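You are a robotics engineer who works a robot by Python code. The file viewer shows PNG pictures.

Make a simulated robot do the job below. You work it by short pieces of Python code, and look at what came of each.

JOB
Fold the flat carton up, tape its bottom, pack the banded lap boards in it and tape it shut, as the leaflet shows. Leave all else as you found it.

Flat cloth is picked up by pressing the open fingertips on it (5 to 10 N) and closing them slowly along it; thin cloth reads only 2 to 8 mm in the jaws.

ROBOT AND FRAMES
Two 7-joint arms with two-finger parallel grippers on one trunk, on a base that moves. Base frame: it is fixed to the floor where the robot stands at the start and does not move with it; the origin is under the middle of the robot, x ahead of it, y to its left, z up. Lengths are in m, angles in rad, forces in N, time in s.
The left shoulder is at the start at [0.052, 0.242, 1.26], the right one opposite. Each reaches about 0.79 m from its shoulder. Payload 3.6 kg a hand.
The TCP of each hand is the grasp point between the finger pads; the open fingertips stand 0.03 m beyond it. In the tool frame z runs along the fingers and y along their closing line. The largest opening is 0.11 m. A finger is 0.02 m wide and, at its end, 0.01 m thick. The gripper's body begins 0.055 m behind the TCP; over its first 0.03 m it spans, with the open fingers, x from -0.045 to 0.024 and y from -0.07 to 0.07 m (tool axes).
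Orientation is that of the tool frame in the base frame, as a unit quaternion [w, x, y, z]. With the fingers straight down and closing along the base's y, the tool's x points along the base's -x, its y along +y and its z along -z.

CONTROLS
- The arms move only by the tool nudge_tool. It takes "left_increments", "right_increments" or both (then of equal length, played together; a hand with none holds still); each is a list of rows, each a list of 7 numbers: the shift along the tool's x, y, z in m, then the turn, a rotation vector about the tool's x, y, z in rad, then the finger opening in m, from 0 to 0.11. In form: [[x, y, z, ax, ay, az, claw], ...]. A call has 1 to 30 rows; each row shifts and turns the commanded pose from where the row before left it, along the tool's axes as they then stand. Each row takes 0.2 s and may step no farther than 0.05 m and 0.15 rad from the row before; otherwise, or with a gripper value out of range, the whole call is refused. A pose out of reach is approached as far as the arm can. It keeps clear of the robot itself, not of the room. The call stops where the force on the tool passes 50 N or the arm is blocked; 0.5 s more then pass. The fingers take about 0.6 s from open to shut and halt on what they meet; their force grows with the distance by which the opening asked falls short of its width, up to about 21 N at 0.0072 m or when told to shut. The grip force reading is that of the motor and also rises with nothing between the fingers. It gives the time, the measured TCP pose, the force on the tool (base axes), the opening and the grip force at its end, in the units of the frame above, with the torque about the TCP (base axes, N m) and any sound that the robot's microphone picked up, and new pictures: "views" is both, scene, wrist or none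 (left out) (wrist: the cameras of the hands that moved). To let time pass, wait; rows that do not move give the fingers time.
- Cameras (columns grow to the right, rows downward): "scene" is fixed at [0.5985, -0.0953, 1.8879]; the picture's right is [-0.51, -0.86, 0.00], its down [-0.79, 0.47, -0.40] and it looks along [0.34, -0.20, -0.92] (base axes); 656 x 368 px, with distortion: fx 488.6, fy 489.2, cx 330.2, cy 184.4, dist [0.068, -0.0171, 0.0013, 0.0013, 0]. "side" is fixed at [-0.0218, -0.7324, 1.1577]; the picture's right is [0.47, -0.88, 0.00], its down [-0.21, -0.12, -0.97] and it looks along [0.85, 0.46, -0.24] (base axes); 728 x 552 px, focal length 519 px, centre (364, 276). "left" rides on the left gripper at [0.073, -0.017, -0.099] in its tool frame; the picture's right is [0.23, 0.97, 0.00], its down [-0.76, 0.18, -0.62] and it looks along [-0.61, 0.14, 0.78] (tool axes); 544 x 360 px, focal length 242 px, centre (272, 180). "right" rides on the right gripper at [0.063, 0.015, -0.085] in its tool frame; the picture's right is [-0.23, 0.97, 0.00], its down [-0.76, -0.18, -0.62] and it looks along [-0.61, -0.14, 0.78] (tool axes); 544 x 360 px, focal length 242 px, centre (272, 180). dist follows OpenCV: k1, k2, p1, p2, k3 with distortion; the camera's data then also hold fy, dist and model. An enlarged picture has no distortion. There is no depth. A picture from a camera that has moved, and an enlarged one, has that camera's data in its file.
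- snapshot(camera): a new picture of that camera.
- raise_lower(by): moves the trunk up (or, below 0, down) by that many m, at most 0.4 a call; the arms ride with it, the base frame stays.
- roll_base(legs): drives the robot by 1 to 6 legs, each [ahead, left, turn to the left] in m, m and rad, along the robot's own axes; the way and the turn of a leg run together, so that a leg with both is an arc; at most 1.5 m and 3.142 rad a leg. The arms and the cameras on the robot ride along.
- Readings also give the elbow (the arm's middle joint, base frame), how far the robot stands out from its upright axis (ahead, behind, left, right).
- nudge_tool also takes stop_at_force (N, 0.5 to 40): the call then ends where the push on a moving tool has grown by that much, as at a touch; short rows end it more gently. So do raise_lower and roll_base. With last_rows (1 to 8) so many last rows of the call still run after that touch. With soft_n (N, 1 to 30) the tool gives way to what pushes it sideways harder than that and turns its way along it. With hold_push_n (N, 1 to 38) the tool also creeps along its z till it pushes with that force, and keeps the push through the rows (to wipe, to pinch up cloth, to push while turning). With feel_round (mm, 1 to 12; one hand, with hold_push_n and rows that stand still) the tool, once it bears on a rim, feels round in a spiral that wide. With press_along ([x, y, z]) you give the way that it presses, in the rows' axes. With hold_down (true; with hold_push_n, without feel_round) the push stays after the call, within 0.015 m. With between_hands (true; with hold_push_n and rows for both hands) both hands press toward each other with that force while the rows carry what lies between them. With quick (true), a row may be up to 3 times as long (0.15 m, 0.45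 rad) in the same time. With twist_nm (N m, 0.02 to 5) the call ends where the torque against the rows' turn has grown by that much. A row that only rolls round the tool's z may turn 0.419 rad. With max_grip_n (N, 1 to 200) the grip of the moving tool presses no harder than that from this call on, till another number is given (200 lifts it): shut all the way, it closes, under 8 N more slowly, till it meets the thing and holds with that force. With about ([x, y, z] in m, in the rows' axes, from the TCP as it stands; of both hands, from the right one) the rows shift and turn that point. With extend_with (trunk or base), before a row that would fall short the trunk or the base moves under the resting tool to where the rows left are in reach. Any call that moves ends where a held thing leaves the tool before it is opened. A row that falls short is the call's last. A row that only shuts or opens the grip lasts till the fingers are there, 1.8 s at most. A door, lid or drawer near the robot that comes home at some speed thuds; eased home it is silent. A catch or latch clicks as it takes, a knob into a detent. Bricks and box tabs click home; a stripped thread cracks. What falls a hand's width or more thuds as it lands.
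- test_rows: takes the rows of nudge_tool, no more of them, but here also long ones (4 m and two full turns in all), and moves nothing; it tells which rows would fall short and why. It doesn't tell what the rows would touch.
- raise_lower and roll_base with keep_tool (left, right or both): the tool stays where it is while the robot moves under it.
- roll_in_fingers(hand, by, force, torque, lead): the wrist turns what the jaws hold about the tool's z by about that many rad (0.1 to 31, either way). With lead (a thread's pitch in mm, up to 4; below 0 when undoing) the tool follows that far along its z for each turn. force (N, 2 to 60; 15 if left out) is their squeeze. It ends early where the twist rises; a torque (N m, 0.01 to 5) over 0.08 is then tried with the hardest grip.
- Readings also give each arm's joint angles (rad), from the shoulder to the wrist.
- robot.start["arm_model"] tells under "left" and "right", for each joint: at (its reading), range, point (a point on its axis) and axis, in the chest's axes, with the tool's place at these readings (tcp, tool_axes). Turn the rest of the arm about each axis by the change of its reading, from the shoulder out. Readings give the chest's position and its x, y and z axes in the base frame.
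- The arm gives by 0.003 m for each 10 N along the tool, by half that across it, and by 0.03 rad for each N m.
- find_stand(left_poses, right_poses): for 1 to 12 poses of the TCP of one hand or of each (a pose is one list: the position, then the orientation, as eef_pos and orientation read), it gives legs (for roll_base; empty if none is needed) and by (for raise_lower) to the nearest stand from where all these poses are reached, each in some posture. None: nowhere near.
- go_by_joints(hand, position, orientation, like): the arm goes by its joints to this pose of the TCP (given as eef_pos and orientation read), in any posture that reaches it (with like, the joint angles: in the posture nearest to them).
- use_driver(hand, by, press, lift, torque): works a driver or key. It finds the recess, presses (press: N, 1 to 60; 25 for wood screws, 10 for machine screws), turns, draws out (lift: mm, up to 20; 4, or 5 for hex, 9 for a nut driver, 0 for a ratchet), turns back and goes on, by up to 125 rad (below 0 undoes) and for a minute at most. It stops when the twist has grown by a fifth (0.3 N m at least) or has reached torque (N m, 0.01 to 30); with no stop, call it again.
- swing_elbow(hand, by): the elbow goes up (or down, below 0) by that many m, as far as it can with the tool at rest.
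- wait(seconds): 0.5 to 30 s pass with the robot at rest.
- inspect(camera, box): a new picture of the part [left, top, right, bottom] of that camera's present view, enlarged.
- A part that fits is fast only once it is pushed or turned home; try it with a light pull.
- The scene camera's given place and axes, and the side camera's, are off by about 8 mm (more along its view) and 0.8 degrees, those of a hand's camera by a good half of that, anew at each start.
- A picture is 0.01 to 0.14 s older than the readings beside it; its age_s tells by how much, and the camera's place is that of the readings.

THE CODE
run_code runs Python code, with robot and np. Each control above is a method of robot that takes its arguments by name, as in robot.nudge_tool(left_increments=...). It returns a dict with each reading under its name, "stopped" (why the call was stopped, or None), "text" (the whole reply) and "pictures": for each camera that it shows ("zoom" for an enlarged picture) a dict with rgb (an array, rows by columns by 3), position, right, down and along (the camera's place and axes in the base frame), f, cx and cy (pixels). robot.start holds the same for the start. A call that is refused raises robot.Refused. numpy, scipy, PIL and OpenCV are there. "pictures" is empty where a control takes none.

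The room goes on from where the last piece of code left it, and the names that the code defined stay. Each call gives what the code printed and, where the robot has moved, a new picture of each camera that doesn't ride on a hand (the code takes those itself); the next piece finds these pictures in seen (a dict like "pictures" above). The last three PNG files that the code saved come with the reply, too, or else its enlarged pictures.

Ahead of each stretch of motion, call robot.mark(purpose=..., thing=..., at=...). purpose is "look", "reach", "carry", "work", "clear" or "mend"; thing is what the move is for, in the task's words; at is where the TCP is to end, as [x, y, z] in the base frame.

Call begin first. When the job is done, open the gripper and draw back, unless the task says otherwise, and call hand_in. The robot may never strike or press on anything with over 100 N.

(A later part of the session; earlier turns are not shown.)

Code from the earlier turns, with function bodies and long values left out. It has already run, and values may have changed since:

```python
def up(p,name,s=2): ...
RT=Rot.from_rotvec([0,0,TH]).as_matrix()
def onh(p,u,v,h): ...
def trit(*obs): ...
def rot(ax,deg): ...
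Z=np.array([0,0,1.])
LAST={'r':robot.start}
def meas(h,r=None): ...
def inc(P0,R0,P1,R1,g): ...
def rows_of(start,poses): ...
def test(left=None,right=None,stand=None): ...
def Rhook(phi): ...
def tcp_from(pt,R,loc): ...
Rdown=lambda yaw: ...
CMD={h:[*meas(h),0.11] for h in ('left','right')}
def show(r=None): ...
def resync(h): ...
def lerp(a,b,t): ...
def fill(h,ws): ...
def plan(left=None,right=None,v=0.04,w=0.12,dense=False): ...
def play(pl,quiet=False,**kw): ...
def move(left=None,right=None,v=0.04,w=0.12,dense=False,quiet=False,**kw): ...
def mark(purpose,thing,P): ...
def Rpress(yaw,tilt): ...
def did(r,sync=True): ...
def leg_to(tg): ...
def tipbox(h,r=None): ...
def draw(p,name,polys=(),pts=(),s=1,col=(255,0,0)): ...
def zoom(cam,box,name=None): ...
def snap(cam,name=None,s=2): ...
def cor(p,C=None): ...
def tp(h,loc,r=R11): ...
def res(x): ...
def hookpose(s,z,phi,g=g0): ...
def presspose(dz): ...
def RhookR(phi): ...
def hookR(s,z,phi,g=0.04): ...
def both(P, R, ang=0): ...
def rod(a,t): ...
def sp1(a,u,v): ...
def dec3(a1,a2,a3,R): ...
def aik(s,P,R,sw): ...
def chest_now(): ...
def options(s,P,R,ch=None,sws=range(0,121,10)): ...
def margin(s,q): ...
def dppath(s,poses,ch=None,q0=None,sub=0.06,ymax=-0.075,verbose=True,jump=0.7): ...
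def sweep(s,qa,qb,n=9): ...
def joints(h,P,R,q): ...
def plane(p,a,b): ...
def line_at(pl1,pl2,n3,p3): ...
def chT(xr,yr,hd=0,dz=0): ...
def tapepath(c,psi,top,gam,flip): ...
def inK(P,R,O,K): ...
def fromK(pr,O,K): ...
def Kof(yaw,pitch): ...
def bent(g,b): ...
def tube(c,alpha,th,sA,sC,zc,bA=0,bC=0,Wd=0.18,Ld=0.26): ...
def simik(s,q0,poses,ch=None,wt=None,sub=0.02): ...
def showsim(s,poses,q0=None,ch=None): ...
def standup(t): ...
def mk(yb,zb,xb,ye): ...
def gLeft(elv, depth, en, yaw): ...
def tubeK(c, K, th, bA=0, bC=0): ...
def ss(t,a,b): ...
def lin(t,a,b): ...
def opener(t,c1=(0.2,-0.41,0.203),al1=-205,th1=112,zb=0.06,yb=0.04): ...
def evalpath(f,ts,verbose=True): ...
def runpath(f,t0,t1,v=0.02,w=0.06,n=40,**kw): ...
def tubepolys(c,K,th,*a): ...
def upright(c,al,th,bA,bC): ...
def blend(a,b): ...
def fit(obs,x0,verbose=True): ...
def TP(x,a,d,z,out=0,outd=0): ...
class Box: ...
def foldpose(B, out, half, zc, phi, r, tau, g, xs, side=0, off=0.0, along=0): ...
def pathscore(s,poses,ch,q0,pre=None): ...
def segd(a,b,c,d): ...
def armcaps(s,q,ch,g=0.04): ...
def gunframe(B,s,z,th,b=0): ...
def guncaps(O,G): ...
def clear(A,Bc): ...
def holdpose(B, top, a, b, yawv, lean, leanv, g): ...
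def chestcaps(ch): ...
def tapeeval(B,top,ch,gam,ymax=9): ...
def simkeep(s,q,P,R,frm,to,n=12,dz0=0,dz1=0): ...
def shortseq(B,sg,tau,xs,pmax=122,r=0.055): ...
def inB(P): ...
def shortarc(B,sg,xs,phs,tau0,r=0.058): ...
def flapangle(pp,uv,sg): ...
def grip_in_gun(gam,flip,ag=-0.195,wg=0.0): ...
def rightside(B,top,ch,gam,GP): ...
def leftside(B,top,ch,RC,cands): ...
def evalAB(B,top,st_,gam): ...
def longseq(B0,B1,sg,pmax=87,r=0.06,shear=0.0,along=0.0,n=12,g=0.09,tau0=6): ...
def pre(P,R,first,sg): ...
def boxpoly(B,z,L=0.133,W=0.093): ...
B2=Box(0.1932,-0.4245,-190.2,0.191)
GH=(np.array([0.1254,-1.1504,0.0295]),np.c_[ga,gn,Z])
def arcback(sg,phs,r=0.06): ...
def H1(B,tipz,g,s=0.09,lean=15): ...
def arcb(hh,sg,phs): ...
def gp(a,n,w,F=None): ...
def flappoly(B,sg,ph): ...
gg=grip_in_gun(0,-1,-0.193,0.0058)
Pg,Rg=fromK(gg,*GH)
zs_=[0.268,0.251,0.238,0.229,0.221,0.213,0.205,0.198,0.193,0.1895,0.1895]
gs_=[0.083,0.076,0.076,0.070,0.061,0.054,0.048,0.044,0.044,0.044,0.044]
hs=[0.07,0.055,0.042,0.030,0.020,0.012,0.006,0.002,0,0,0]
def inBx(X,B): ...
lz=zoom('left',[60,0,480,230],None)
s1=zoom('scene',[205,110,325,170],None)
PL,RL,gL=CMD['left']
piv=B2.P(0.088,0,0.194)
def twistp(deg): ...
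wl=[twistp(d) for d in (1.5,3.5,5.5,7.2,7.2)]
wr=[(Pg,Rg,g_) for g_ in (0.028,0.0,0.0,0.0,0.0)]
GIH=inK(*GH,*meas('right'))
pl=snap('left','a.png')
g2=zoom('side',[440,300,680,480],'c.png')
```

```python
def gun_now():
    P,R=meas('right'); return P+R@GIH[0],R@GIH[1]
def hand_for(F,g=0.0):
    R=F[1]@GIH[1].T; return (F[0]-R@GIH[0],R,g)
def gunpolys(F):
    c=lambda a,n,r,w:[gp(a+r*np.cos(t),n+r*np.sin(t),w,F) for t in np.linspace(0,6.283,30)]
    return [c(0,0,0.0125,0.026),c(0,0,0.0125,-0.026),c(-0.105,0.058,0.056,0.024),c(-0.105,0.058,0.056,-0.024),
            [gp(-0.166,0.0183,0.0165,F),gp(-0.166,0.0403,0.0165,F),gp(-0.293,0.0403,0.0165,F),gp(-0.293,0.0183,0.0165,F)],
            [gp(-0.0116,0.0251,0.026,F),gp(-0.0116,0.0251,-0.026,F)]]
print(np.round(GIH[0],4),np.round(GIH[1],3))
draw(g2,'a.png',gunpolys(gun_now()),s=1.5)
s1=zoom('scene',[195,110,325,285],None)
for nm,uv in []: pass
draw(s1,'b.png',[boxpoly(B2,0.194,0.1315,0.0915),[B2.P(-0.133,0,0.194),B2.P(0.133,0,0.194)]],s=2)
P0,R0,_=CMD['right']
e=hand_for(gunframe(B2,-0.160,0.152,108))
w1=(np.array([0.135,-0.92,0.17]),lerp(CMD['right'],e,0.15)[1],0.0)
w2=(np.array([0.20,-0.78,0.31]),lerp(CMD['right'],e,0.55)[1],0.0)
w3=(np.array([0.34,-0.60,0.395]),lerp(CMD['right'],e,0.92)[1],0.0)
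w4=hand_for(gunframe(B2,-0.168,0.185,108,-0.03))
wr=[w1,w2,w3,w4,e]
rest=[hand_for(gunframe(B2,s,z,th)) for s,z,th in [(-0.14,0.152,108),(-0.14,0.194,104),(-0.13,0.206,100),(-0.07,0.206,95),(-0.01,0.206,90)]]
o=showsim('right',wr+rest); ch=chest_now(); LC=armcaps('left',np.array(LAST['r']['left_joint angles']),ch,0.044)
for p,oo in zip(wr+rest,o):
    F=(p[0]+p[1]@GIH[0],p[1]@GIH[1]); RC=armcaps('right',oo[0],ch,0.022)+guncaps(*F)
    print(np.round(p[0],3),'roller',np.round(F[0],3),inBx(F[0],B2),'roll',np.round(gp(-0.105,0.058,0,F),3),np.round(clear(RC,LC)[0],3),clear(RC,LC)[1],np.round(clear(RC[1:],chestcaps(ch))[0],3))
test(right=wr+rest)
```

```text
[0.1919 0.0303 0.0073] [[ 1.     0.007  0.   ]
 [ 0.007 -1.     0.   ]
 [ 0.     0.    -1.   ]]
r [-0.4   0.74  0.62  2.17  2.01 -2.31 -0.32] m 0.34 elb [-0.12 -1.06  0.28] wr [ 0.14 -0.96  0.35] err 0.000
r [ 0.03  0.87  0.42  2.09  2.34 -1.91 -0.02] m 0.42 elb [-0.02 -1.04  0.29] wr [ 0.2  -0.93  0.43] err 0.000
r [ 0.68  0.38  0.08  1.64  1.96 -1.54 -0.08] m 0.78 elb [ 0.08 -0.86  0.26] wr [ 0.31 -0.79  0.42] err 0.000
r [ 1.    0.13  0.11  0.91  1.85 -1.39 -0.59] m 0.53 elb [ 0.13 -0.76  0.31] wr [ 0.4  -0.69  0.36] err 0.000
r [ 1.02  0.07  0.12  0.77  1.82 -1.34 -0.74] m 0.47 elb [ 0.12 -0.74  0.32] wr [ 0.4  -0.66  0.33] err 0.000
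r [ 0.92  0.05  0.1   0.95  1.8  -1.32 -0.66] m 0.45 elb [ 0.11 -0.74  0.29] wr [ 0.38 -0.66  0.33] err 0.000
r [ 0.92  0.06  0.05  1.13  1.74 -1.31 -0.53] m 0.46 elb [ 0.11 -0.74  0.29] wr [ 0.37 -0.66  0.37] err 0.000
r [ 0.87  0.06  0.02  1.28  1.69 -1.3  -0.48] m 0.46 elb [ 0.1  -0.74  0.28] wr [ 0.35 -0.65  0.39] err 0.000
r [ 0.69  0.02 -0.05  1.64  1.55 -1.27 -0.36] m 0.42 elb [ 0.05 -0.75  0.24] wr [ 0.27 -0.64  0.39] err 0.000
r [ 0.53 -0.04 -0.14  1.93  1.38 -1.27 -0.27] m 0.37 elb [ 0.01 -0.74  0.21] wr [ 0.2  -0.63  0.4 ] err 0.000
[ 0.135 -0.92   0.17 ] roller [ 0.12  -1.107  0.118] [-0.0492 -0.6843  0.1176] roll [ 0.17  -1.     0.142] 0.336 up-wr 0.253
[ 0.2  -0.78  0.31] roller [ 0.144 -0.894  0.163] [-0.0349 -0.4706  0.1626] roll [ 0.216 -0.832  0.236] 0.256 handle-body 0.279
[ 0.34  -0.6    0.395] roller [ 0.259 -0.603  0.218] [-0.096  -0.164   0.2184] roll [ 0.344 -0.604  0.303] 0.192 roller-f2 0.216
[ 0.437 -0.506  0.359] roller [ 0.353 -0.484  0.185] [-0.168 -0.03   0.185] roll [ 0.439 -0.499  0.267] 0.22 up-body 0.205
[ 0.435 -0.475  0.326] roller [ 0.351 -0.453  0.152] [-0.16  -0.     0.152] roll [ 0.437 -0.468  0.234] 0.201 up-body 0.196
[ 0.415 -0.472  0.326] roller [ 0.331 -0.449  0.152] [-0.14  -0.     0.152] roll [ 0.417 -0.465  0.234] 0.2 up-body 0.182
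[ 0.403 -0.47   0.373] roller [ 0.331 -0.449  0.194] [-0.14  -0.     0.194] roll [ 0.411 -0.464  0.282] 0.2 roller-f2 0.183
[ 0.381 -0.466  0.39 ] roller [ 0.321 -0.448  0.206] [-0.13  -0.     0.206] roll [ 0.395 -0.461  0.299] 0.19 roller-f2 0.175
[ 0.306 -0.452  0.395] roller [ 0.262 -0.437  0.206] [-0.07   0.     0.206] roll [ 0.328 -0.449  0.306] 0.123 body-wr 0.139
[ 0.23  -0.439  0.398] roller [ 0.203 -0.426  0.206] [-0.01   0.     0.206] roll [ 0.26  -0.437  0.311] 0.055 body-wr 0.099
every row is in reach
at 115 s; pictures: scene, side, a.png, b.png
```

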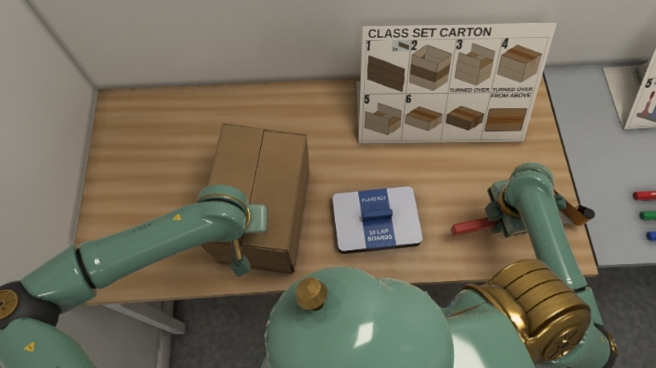

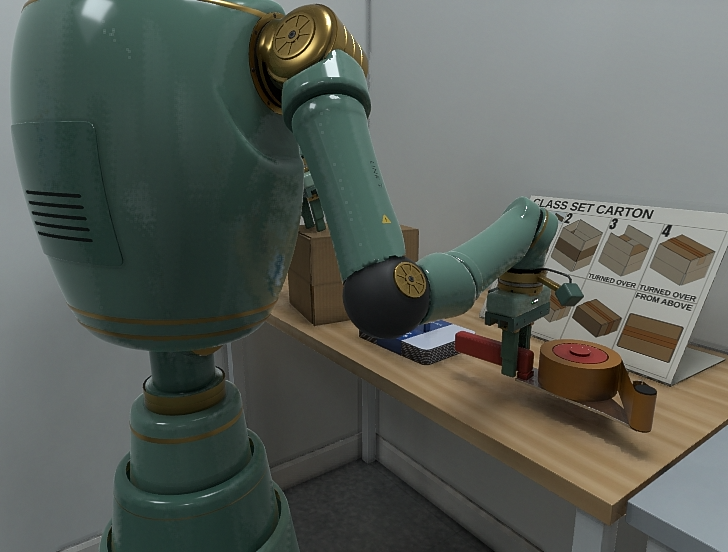

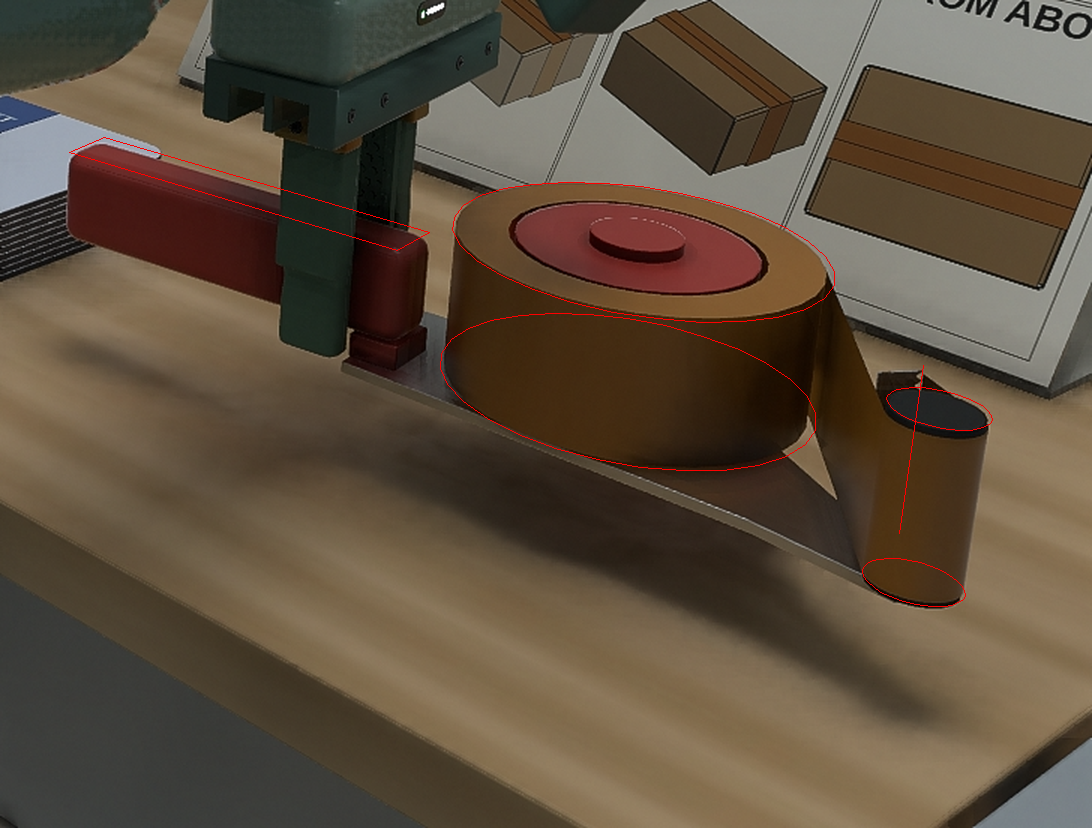

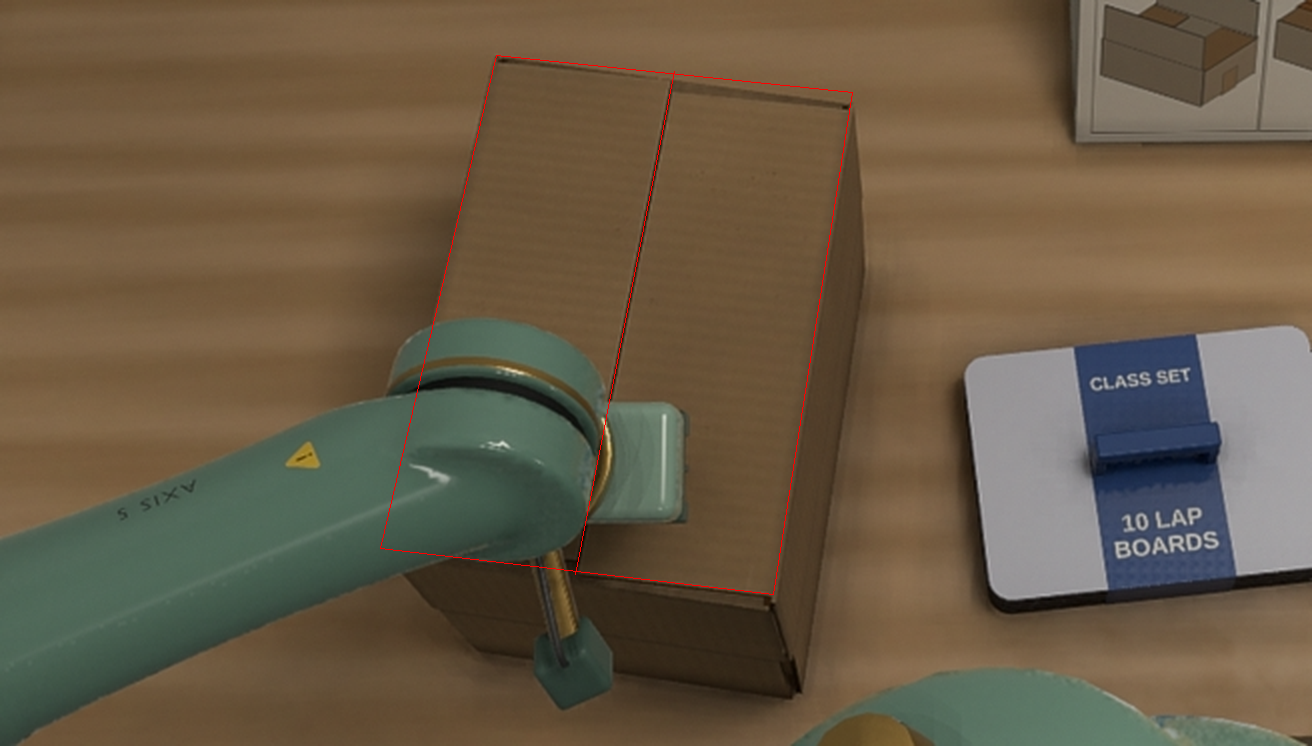

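```python
sc=snap('scene'); sd=snap('side')
print('leaflet top-left',trit((sc,363,26),(sd,531,195)),'on 0.26',onh(sc,363,26,0.26))
def GF(B,s,z,th,b=0,yaw=0):
    O,G=gunframe(B,s,z,th,b); return O,rot(Z,yaw)@G
e=hand_for(GF(B2,-0.153,0.150,105,0,-2))
w3=hand_for(GF(B2,-0.125,0.24,100,-0.18,-2)); w3=(w3[0],lerp(CMD['right'],e,0.92)[1],0.0)
w4=hand_for(GF(B2,-0.163,0.208,104,-0.04,-2)); w5=hand_for(GF(B2,-0.161,0.172,105,-0.005,-2))
wr=[w1,w2,w3,w4,w5,e]
pl_=plan(right=wr,v=[0.04,0.048,0.048,0.04,0.025,0.015],w=0.13,dense=True)
for p in pl_['right']:
    F=(p[0]+p[1]@GIH[0],p[1]@GIH[1]); print(np.round(p[0],3),inBx(F[0],B2),np.round(gp(-0.105,0.058,0,F),3))
o=showsim('right',wr)
```

```text
leaflet top-left (array([ 0.5209, -0.6744,  0.2674]), [0.0001, 0.0001]) on 0.26 [ 0.5274 -0.6755  0.26  ]
[ 0.127 -0.943  0.106] [-0.0568 -0.7122  0.0823] [ 0.167 -1.024  0.091]
[ 0.132 -0.93   0.142] [-0.0527 -0.6972  0.1019] [ 0.169 -1.011  0.12 ]
[ 0.138 -0.915  0.175] [-0.0488 -0.6773  0.1186] [ 0.172 -0.995  0.145]
[ 0.15  -0.889  0.201] [-0.0467 -0.6426  0.1237] [ 0.181 -0.966  0.162]
[ 0.162 -0.863  0.227] [-0.0442 -0.6052  0.1301] [ 0.189 -0.936  0.178]
[ 0.174 -0.837  0.253] [-0.0413 -0.5653  0.1382] [ 0.198 -0.904  0.196]
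[ 0.186 -0.811  0.279] [-0.0384 -0.5232  0.1481] [ 0.206 -0.872  0.214]
[ 0.198 -0.785  0.305] [-0.0354 -0.479   0.1601] [ 0.215 -0.839  0.232]
[ 0.223 -0.758  0.329] [-0.047  -0.4292  0.1714] [ 0.238 -0.804  0.25 ]
[ 0.252 -0.731  0.352] [-0.0623 -0.3769  0.1846] [ 0.265 -0.767  0.268]
[ 0.281 -0.703  0.374] [-0.0783 -0.3234  0.2003] [ 0.291 -0.731  0.287]
[ 0.31  -0.676  0.397] [-0.095  -0.2689  0.2187] [ 0.319 -0.693  0.307]
[ 0.338 -0.649  0.42 ] [-0.1125 -0.2138  0.2399] [ 0.347 -0.656  0.329]
[ 0.359 -0.617  0.417] [-0.1253 -0.1704  0.2361] [ 0.367 -0.621  0.325]
[ 0.377 -0.585  0.407] [-0.1371 -0.1294  0.2271] [ 0.386 -0.586  0.316]
[ 0.396 -0.553  0.398] [-0.1489 -0.0884  0.2182] [ 0.404 -0.551  0.307]
[ 0.415 -0.521  0.389] [-0.1608 -0.0475  0.2096] [ 0.423 -0.516  0.297]
[ 0.421 -0.503  0.373] [-0.1622 -0.0266  0.1943] [ 0.429 -0.497  0.282]
[ 0.424 -0.487  0.356] [-0.1613 -0.0103  0.1775] [ 0.431 -0.481  0.264]
[ 0.422 -0.479  0.341] [-0.1578 -0.003   0.1631] [ 0.429 -0.473  0.25 ]
[ 0.418 -0.475  0.328] [-0.153  0.     0.15 ] [ 0.425 -0.469  0.236]
r [-0.4   0.74  0.62  2.17  2.01 -2.31 -0.32] m 0.34 elb [-0.12 -1.06  0.28] wr [ 0.14 -0.96  0.35] err 0.000
r [ 0.03  0.87  0.42  2.09  2.34 -1.91 -0.02] m 0.42 elb [-0.02 -1.04  0.29] wr [ 0.2  -0.93  0.43] err 0.000
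r [ 0.69  0.48  0.13  1.68  2.03 -1.56 -0.05] m 0.83 elb [ 0.09 -0.89  0.27] wr [ 0.31 -0.83  0.45] err 0.000
r [ 0.91  0.14  0.08  1.17  1.79 -1.36 -0.47] m 0.55 elb [ 0.11 -0.77  0.29] wr [ 0.38 -0.7   0.39] err 0.000
r [ 0.94  0.07  0.1   1.    1.76 -1.3  -0.64] m 0.47 elb [ 0.11 -0.75  0.3 ] wr [ 0.39 -0.67  0.35] err 0.000
r [ 0.91  0.05  0.1   0.99  1.76 -1.29 -0.69] m 0.45 elb [ 0.1  -0.74  0.29] wr [ 0.38 -0.66  0.33] err 0.000
at 115 s; pictures: none, as the robot has not moved
```

```python
mark('carry','tape gun to the far end wall of the carton',e[0])
pl_['right']+= [pl_['right'][-1]]*3
r=play(pl_)
def gshow():
    r=LAST['r']; F=gun_now(); G=F[1]
    mf=r.get('right_mean force'); f=RT.T@np.array(mf if mf is not None else r['right_force']); t=RT.T@np.array(r['right_ft_torque'])
    print('roller',inBx(F[0],BB),'th %.1f'%np.degrees(np.arctan2(G[2,0]*-1,-G[:,0]@BB.u)),'F(u,w,z)',np.round([f@BB.u,f@BB.w,f[2]],2),'mean' if mf is not None else '','Tw %.2f Tu %.2f'%(t@BB.w,t@BB.u),'gap',r['right_finger_gap'],r.get('sounds') or r.get('sound') or '')
BB=B2; gshow(); print(list(r.keys()))
s1=zoom('scene',[195,50,375,200],None); draw(s1,'a.png',gunpolys(gun_now()),s=2)
s2=zoom('side',[340,110,520,290],None); draw(s2,'b.png',gunpolys(gun_now()),s=1.5); pr=snap('right','c.png')
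```

```text
t 120.3 stopped None
L P [ 0.096  -0.4082  0.2263] dcmd [ 0.8 -0.2 -5.2] [ 0. -0.  0.] F [-1.5  1.4 11.6] T [-0.05  0.09 -0.08] gap 0.0445 0.0
   q [ 1.57  0.46 -1.71  2.    1.65 -1.58  1.61] elb [-0.09 -0.15  0.45]
R P [ 0.4159 -0.4739  0.3289] dcmd [ 2.3 -1.2 -0.8] [0.  0.2 0.1] F [ 0.1  0.2 -3.2] T [-0.01  0.03 -0.02] gap 0.0222 21.5
   q [ 0.9   0.06  0.08  1.01  1.78 -1.26 -0.69] elb [ 0.1  -0.75  0.29]
base [-0.2772 -0.6168 22.8568] out [0.728, 0.303, 0.415, 0.348] chest [-0.244 -0.605  0.482] ["right joints allow a turn about the tool's z of: [4.189, -2.269]"]
roller [-0.151   0.0009  0.1506] th 104.8 F(u,w,z) [ 0.09  0.06 -4.11] mean Tw 0.02 Tu 0.02 gap 0.0222 
['stopped', 'text', 'time_s', 'left_eef_pos', 'left_orientation', 'left_force', 'left_mean force', 'left_ft_torque', 'left_finger_gap', 'left_finger_force', 'left_joint angles', 'left_elbow', 'right_eef_pos', 'right_orientation', 'right_force', 'right_mean force', 'right_ft_torque', 'right_finger_gap', 'right_finger_force', 'right_joint angles', 'right_elbow', "right joints allow a turn about the tool's z of", 'trunk travel left (down, up)', 'robot x, y, heading', 'stands out', 'chest position', 'chest axes', 'pictures']
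at 120 s; pictures: scene, side, a.png, b.png, c.png
```

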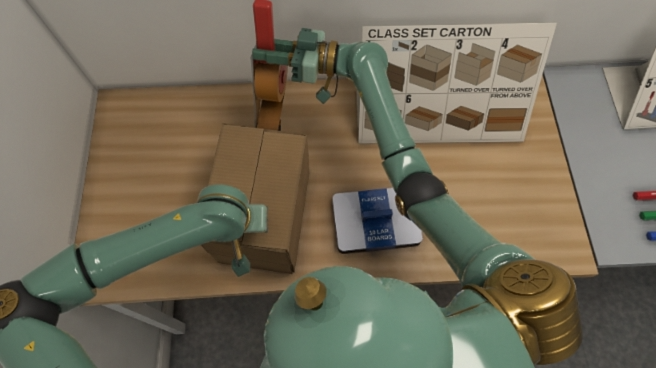

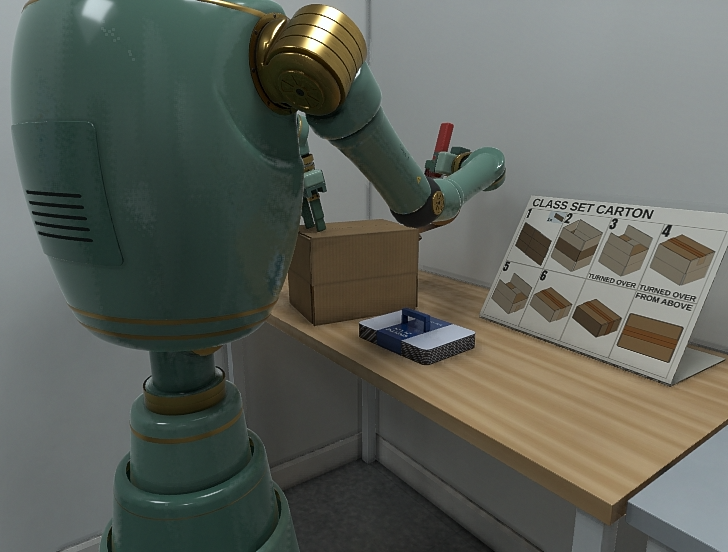

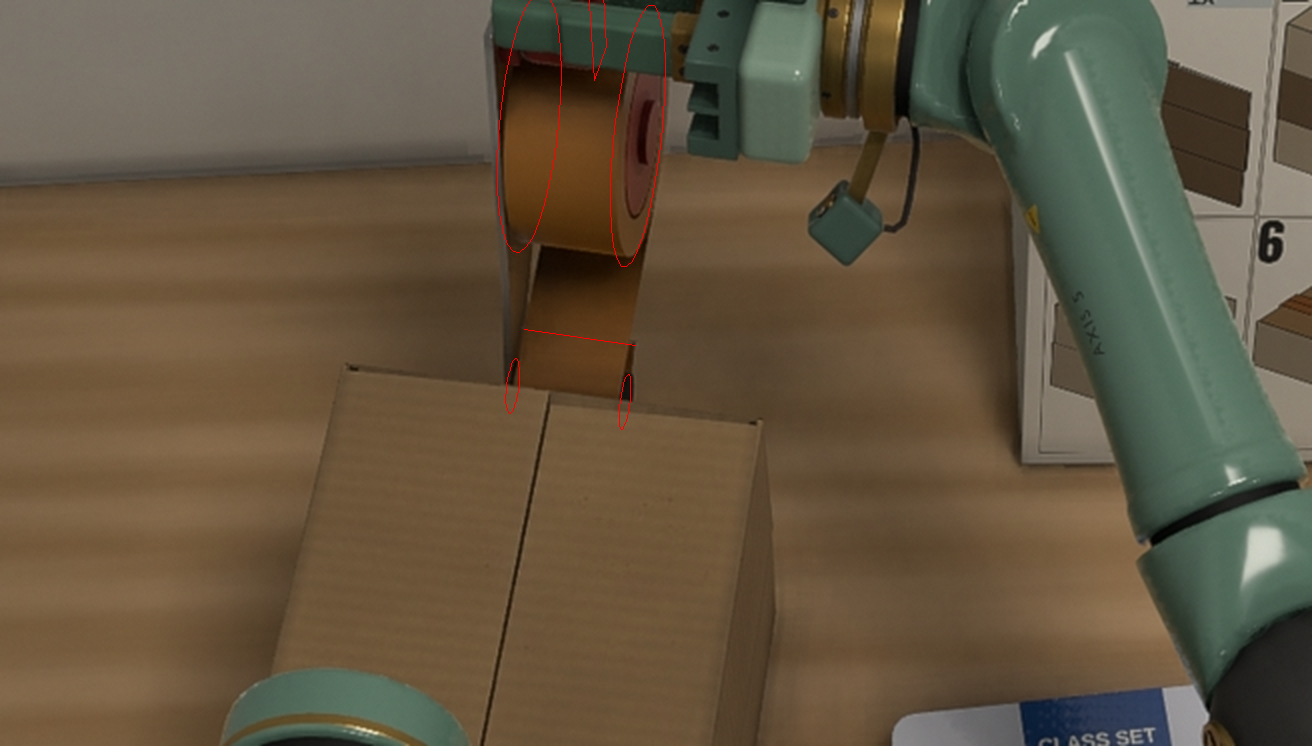

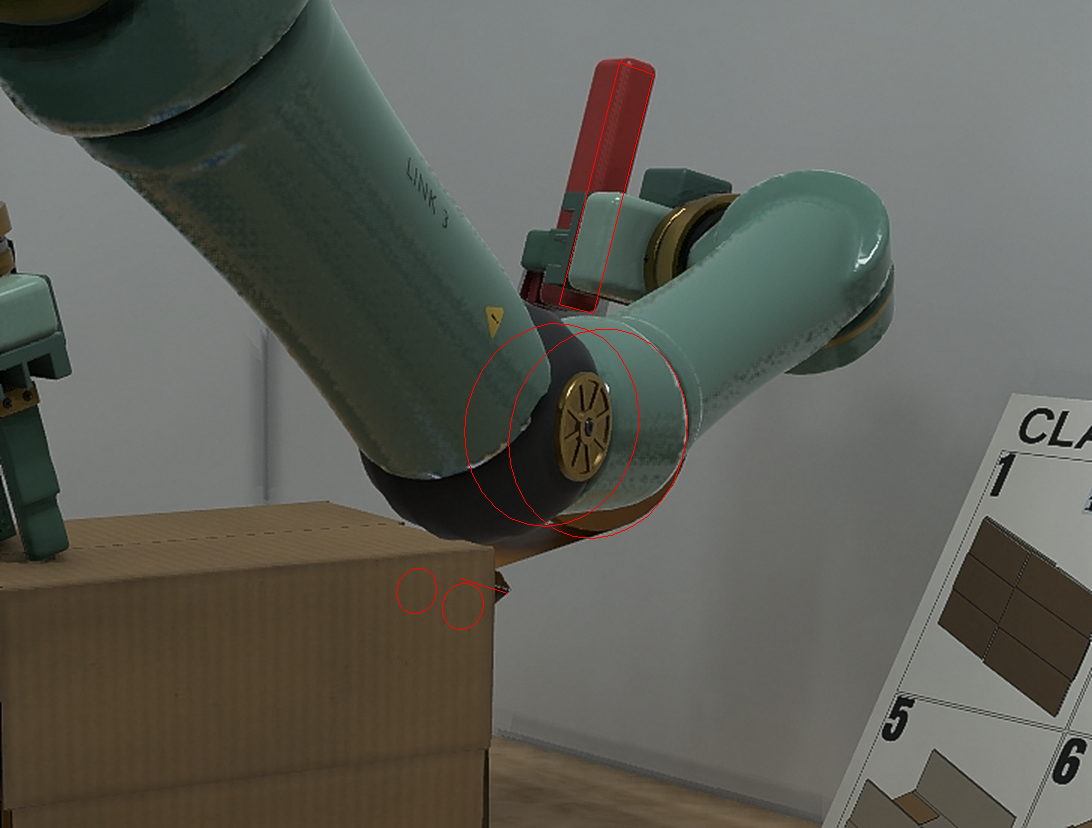

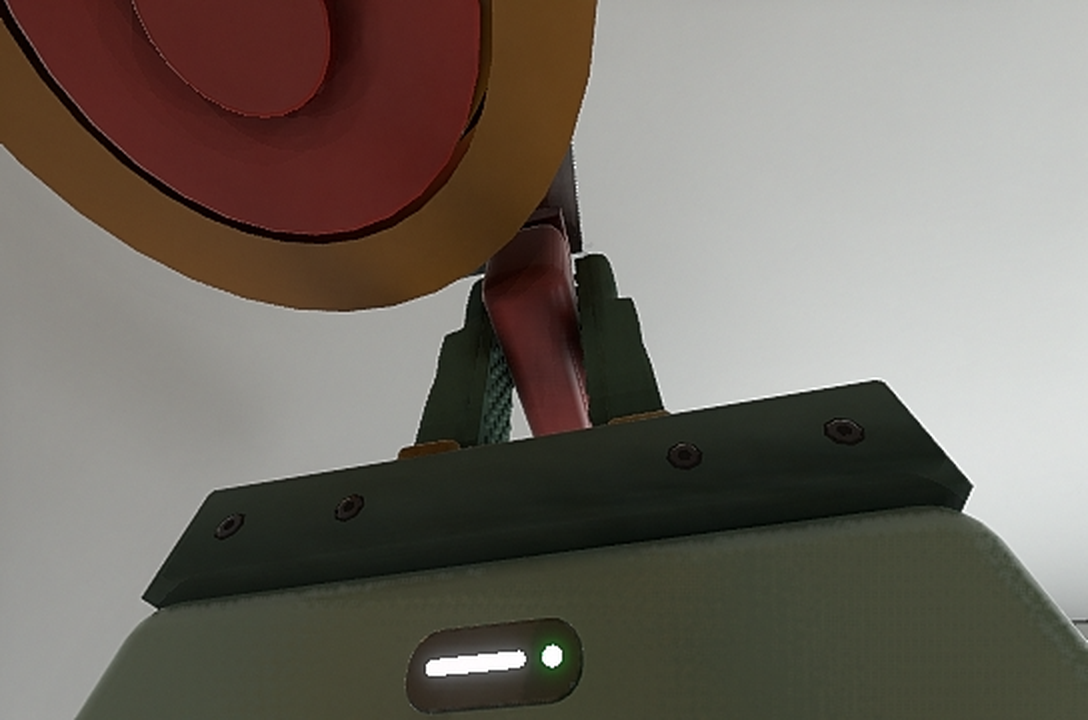

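```python
def gmove(pts,v=0.004,still=3,w=0.05,quiet=True,**kw):
    ws=[hand_for(GF(BB,*p)) for p in pts]
    pl_=plan(right=ws,v=v,w=w,dense=True); pl_['right']+=[pl_['right'][-1]]*still
    r=play(pl_,quiet=quiet,**kw); print('t',r['time_s'],r['stopped']); gshow()
    f=RT.T@np.array(r.get('left_mean force') or r['left_force']); print('  left F(u,w,z)',np.round([f@BB.u,f@BB.w,f[2]],1))
    for l in r['text'].split('\n'):
        if 'sound' in l or 'heard' in l: print(l)
    return r
mark('work','tape on the far end wall',hand_for(GF(B2,-0.140,0.150,105,0,-2))[0])
r=gmove([(-0.140,0.150,105,0,-2)],v=0.0035)
s1=zoom('scene',[215,70,335,160],None); draw(s1,'a.png',gunpolys(gun_now()),s=2)
```

```text
t 121.8 None
roller [-0.1438  0.0008  0.1489] th 103.8 F(u,w,z) [-2.52 -0.22 -3.82] mean Tw -0.45 Tu 0.13 gap 0.0222 
  left F(u,w,z) [ 2.2  0.7 12.2]
at 122 s; pictures: scene, side, a.png
```

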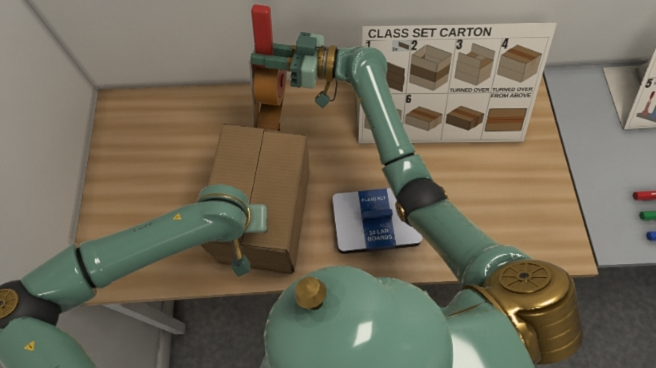

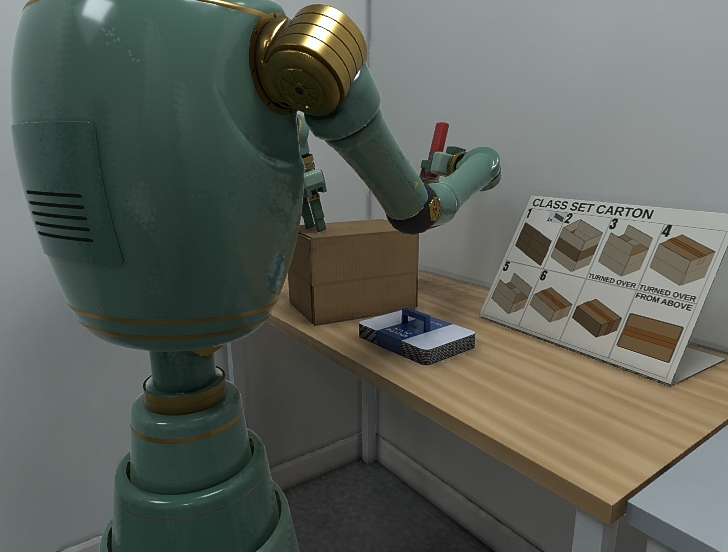

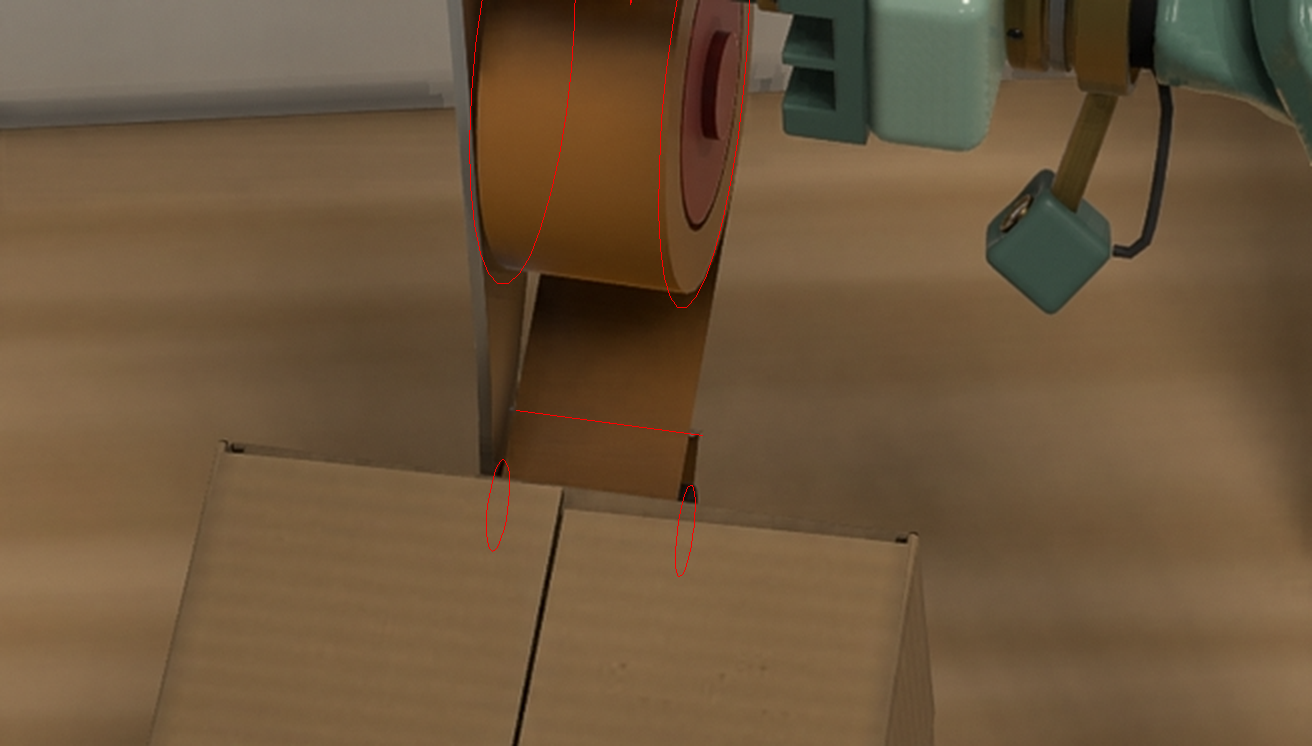

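```python
ref=pr
r=gmove([(-0.1375,0.150,105,0,-2),(-0.1375,0.165,105,0,-2)],v=[0.0013,0.003])
pr=snap('right')
def slip(p):
    a=np.asarray(ref['rgb']).astype(float); b=np.asarray(p['rgb']).astype(float)
    out=[]
    for im in (a,b):
        m=(im[...,0]>1.5*im[...,1])&(im[...,0]>1.5*im[...,2])&(im[...,2]>0.75*im[...,1]); m[125:]=False; m[:,243:]=False
        ys,xs=np.nonzero(m); out.append((xs.mean(),ys.mean(),len(xs)))
    print('hub shift px',np.round(np.array(out[1])-out[0],1))
slip(pr); up(pr,'a.png',2)
```

```text
t 123.9 None
roller [-0.1425  0.0008  0.1642] th 103.8 F(u,w,z) [-2.7  -0.41 -3.94] mean Tw -0.44 Tu 0.09 gap 0.0221 
  left F(u,w,z) [ 2.9  0.6 12. ]
hub shift px [ -3.2   0.5 239. ]
at 124 s; pictures: scene, side, a.png
```

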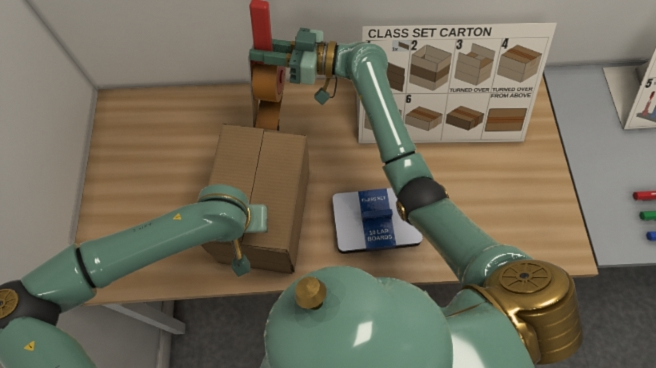

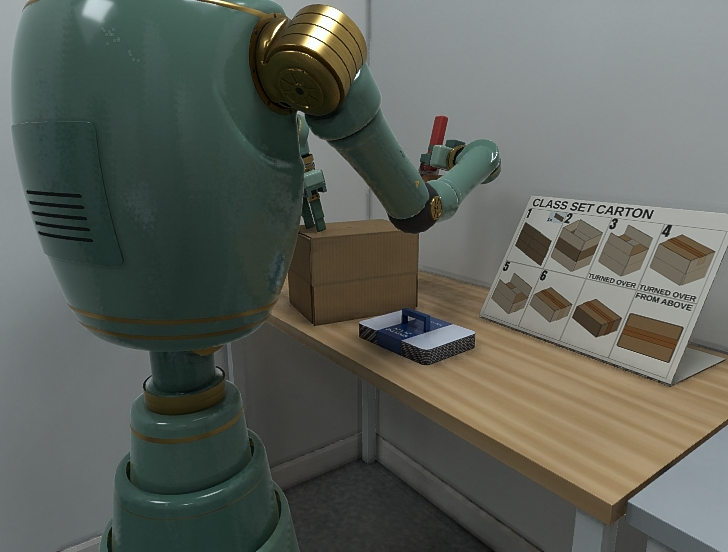

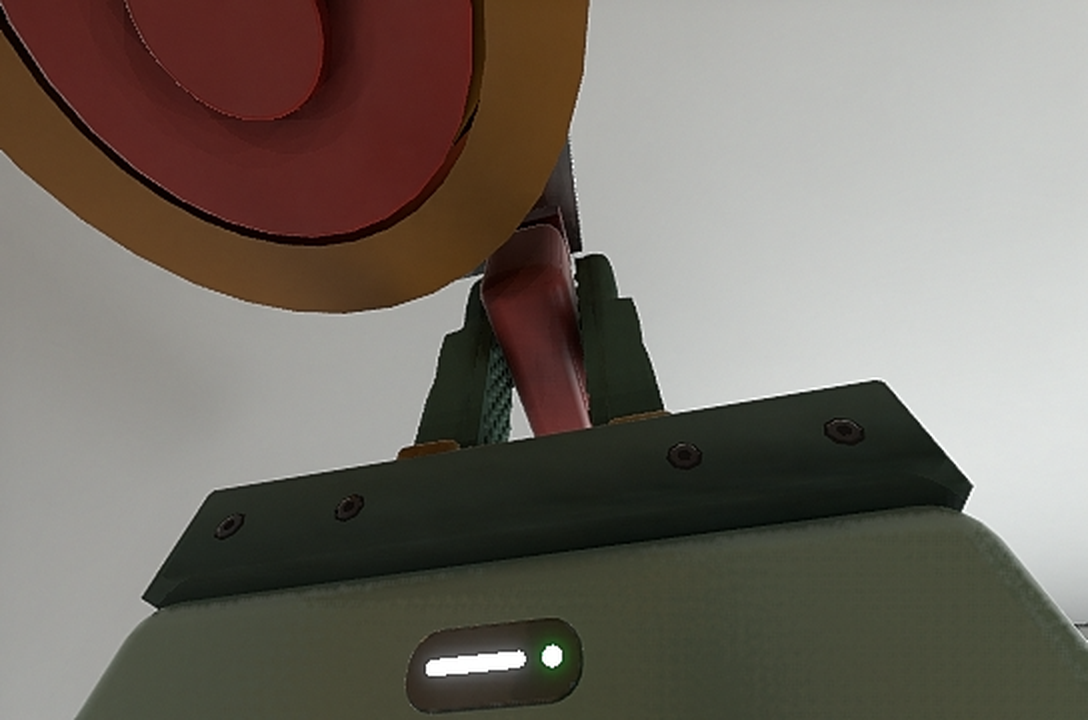

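```python
s2=zoom('side',[385,205,465,275],None); draw(s2,'a.png',gunpolys(gun_now())[:2]+gunpolys(gun_now())[-1:],s=1.5)
s1=zoom('scene',[240,95,305,145],None); up(s1,'b.png',2)
pl=snap('left','c.png')
```

```text
at 124 s; pictures: a.png, b.png, c.png
```

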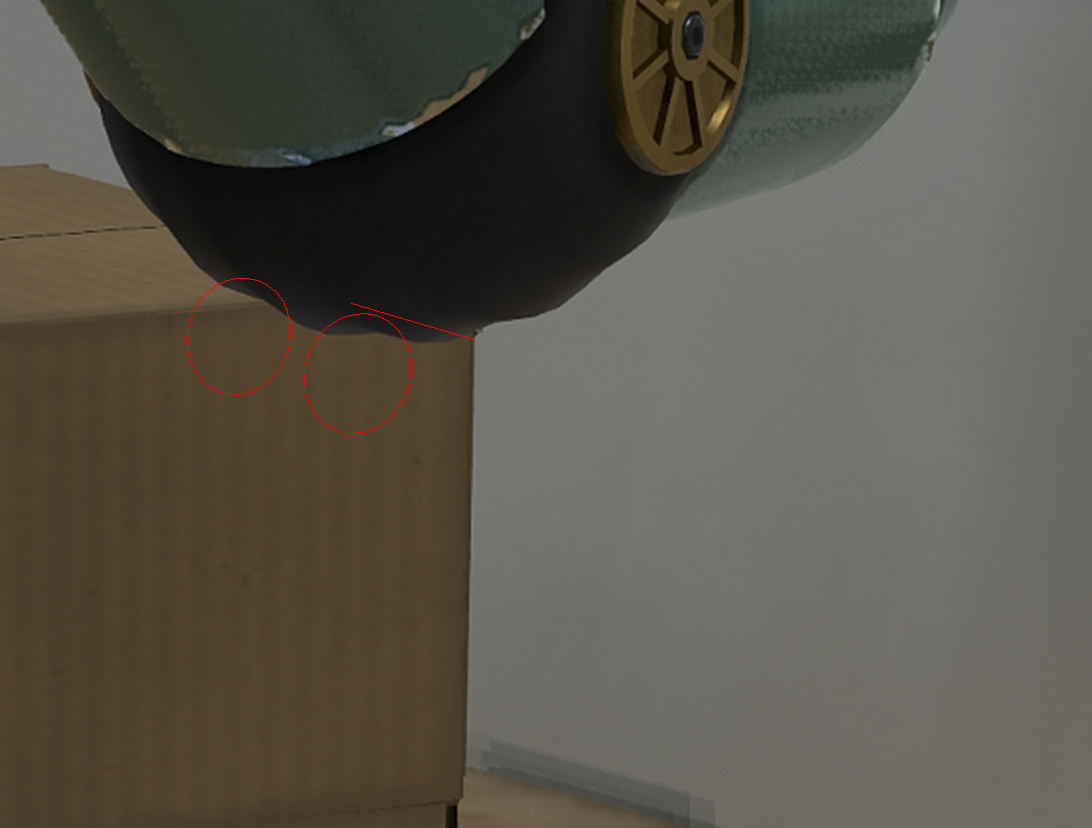

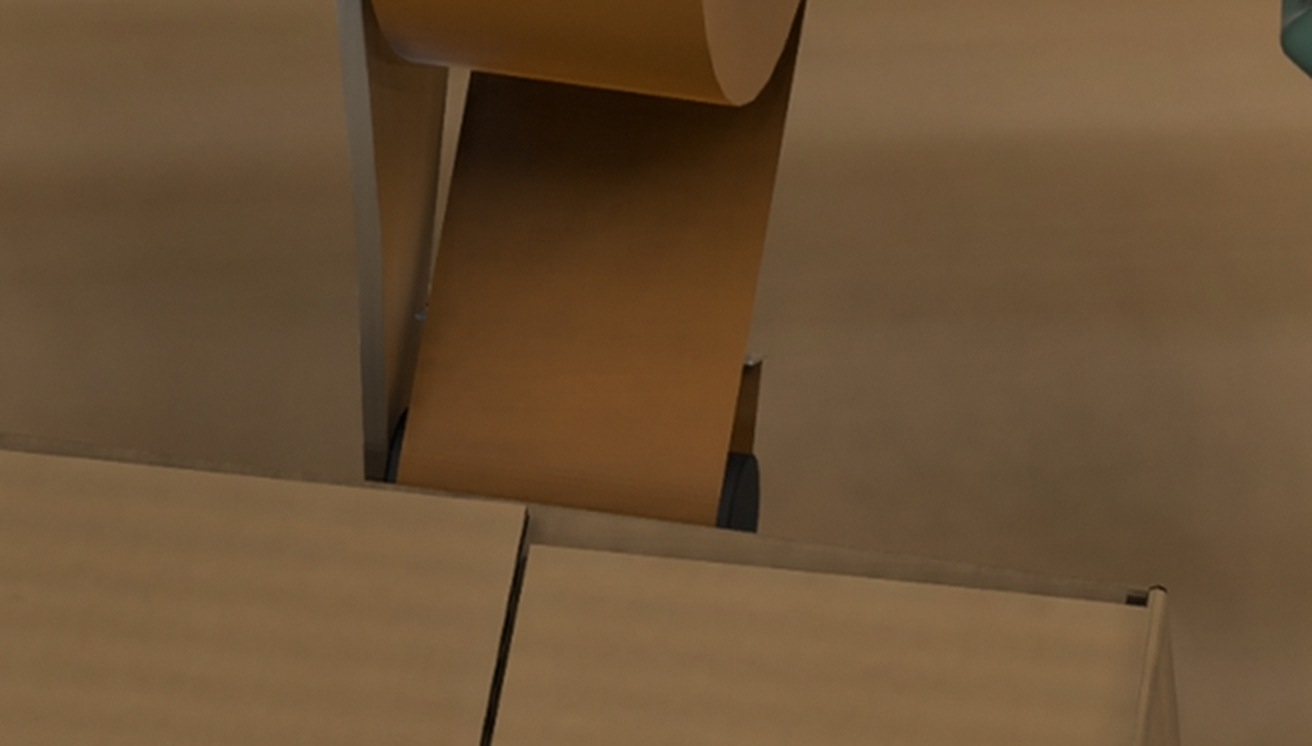

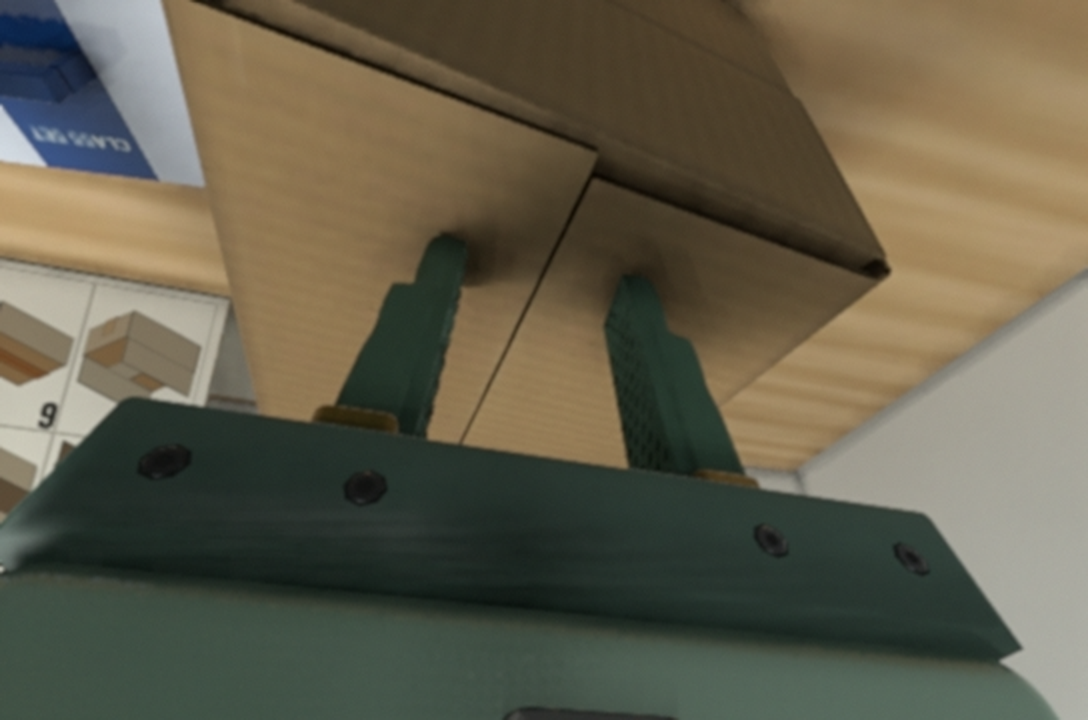

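```python
mark('work','tape on the far end wall',hand_for(GF(B2,-0.131,0.151,108,0,-2))[0])
r=gmove([(-0.1375,0.151,107,0,-2),(-0.131,0.151,108,0,-2)],v=[0.006,0.003],still=2)
pr=snap('right'); slip(pr)
s1=zoom('scene',[240,90,305,140],None); up(s1,'b.png',2)
s2=zoom('side',[385,205,465,275],None); draw(s2,'a.png',gunpolys(gun_now())[:2]+gunpolys(gun_now())[-1:],s=1.5)
```

```text
t 125.4 None
roller [-0.1372  0.0003  0.1499] th 106.6 F(u,w,z) [-3.47  0.12 -4.1 ] mean Tw -0.65 Tu -0.01 gap 0.0226 
  left F(u,w,z) [ 3.3  1.2 12.8]
hub shift px [ -8.7   1.8 676. ]
at 125 s; pictures: scene, side, b.png, a.png
```

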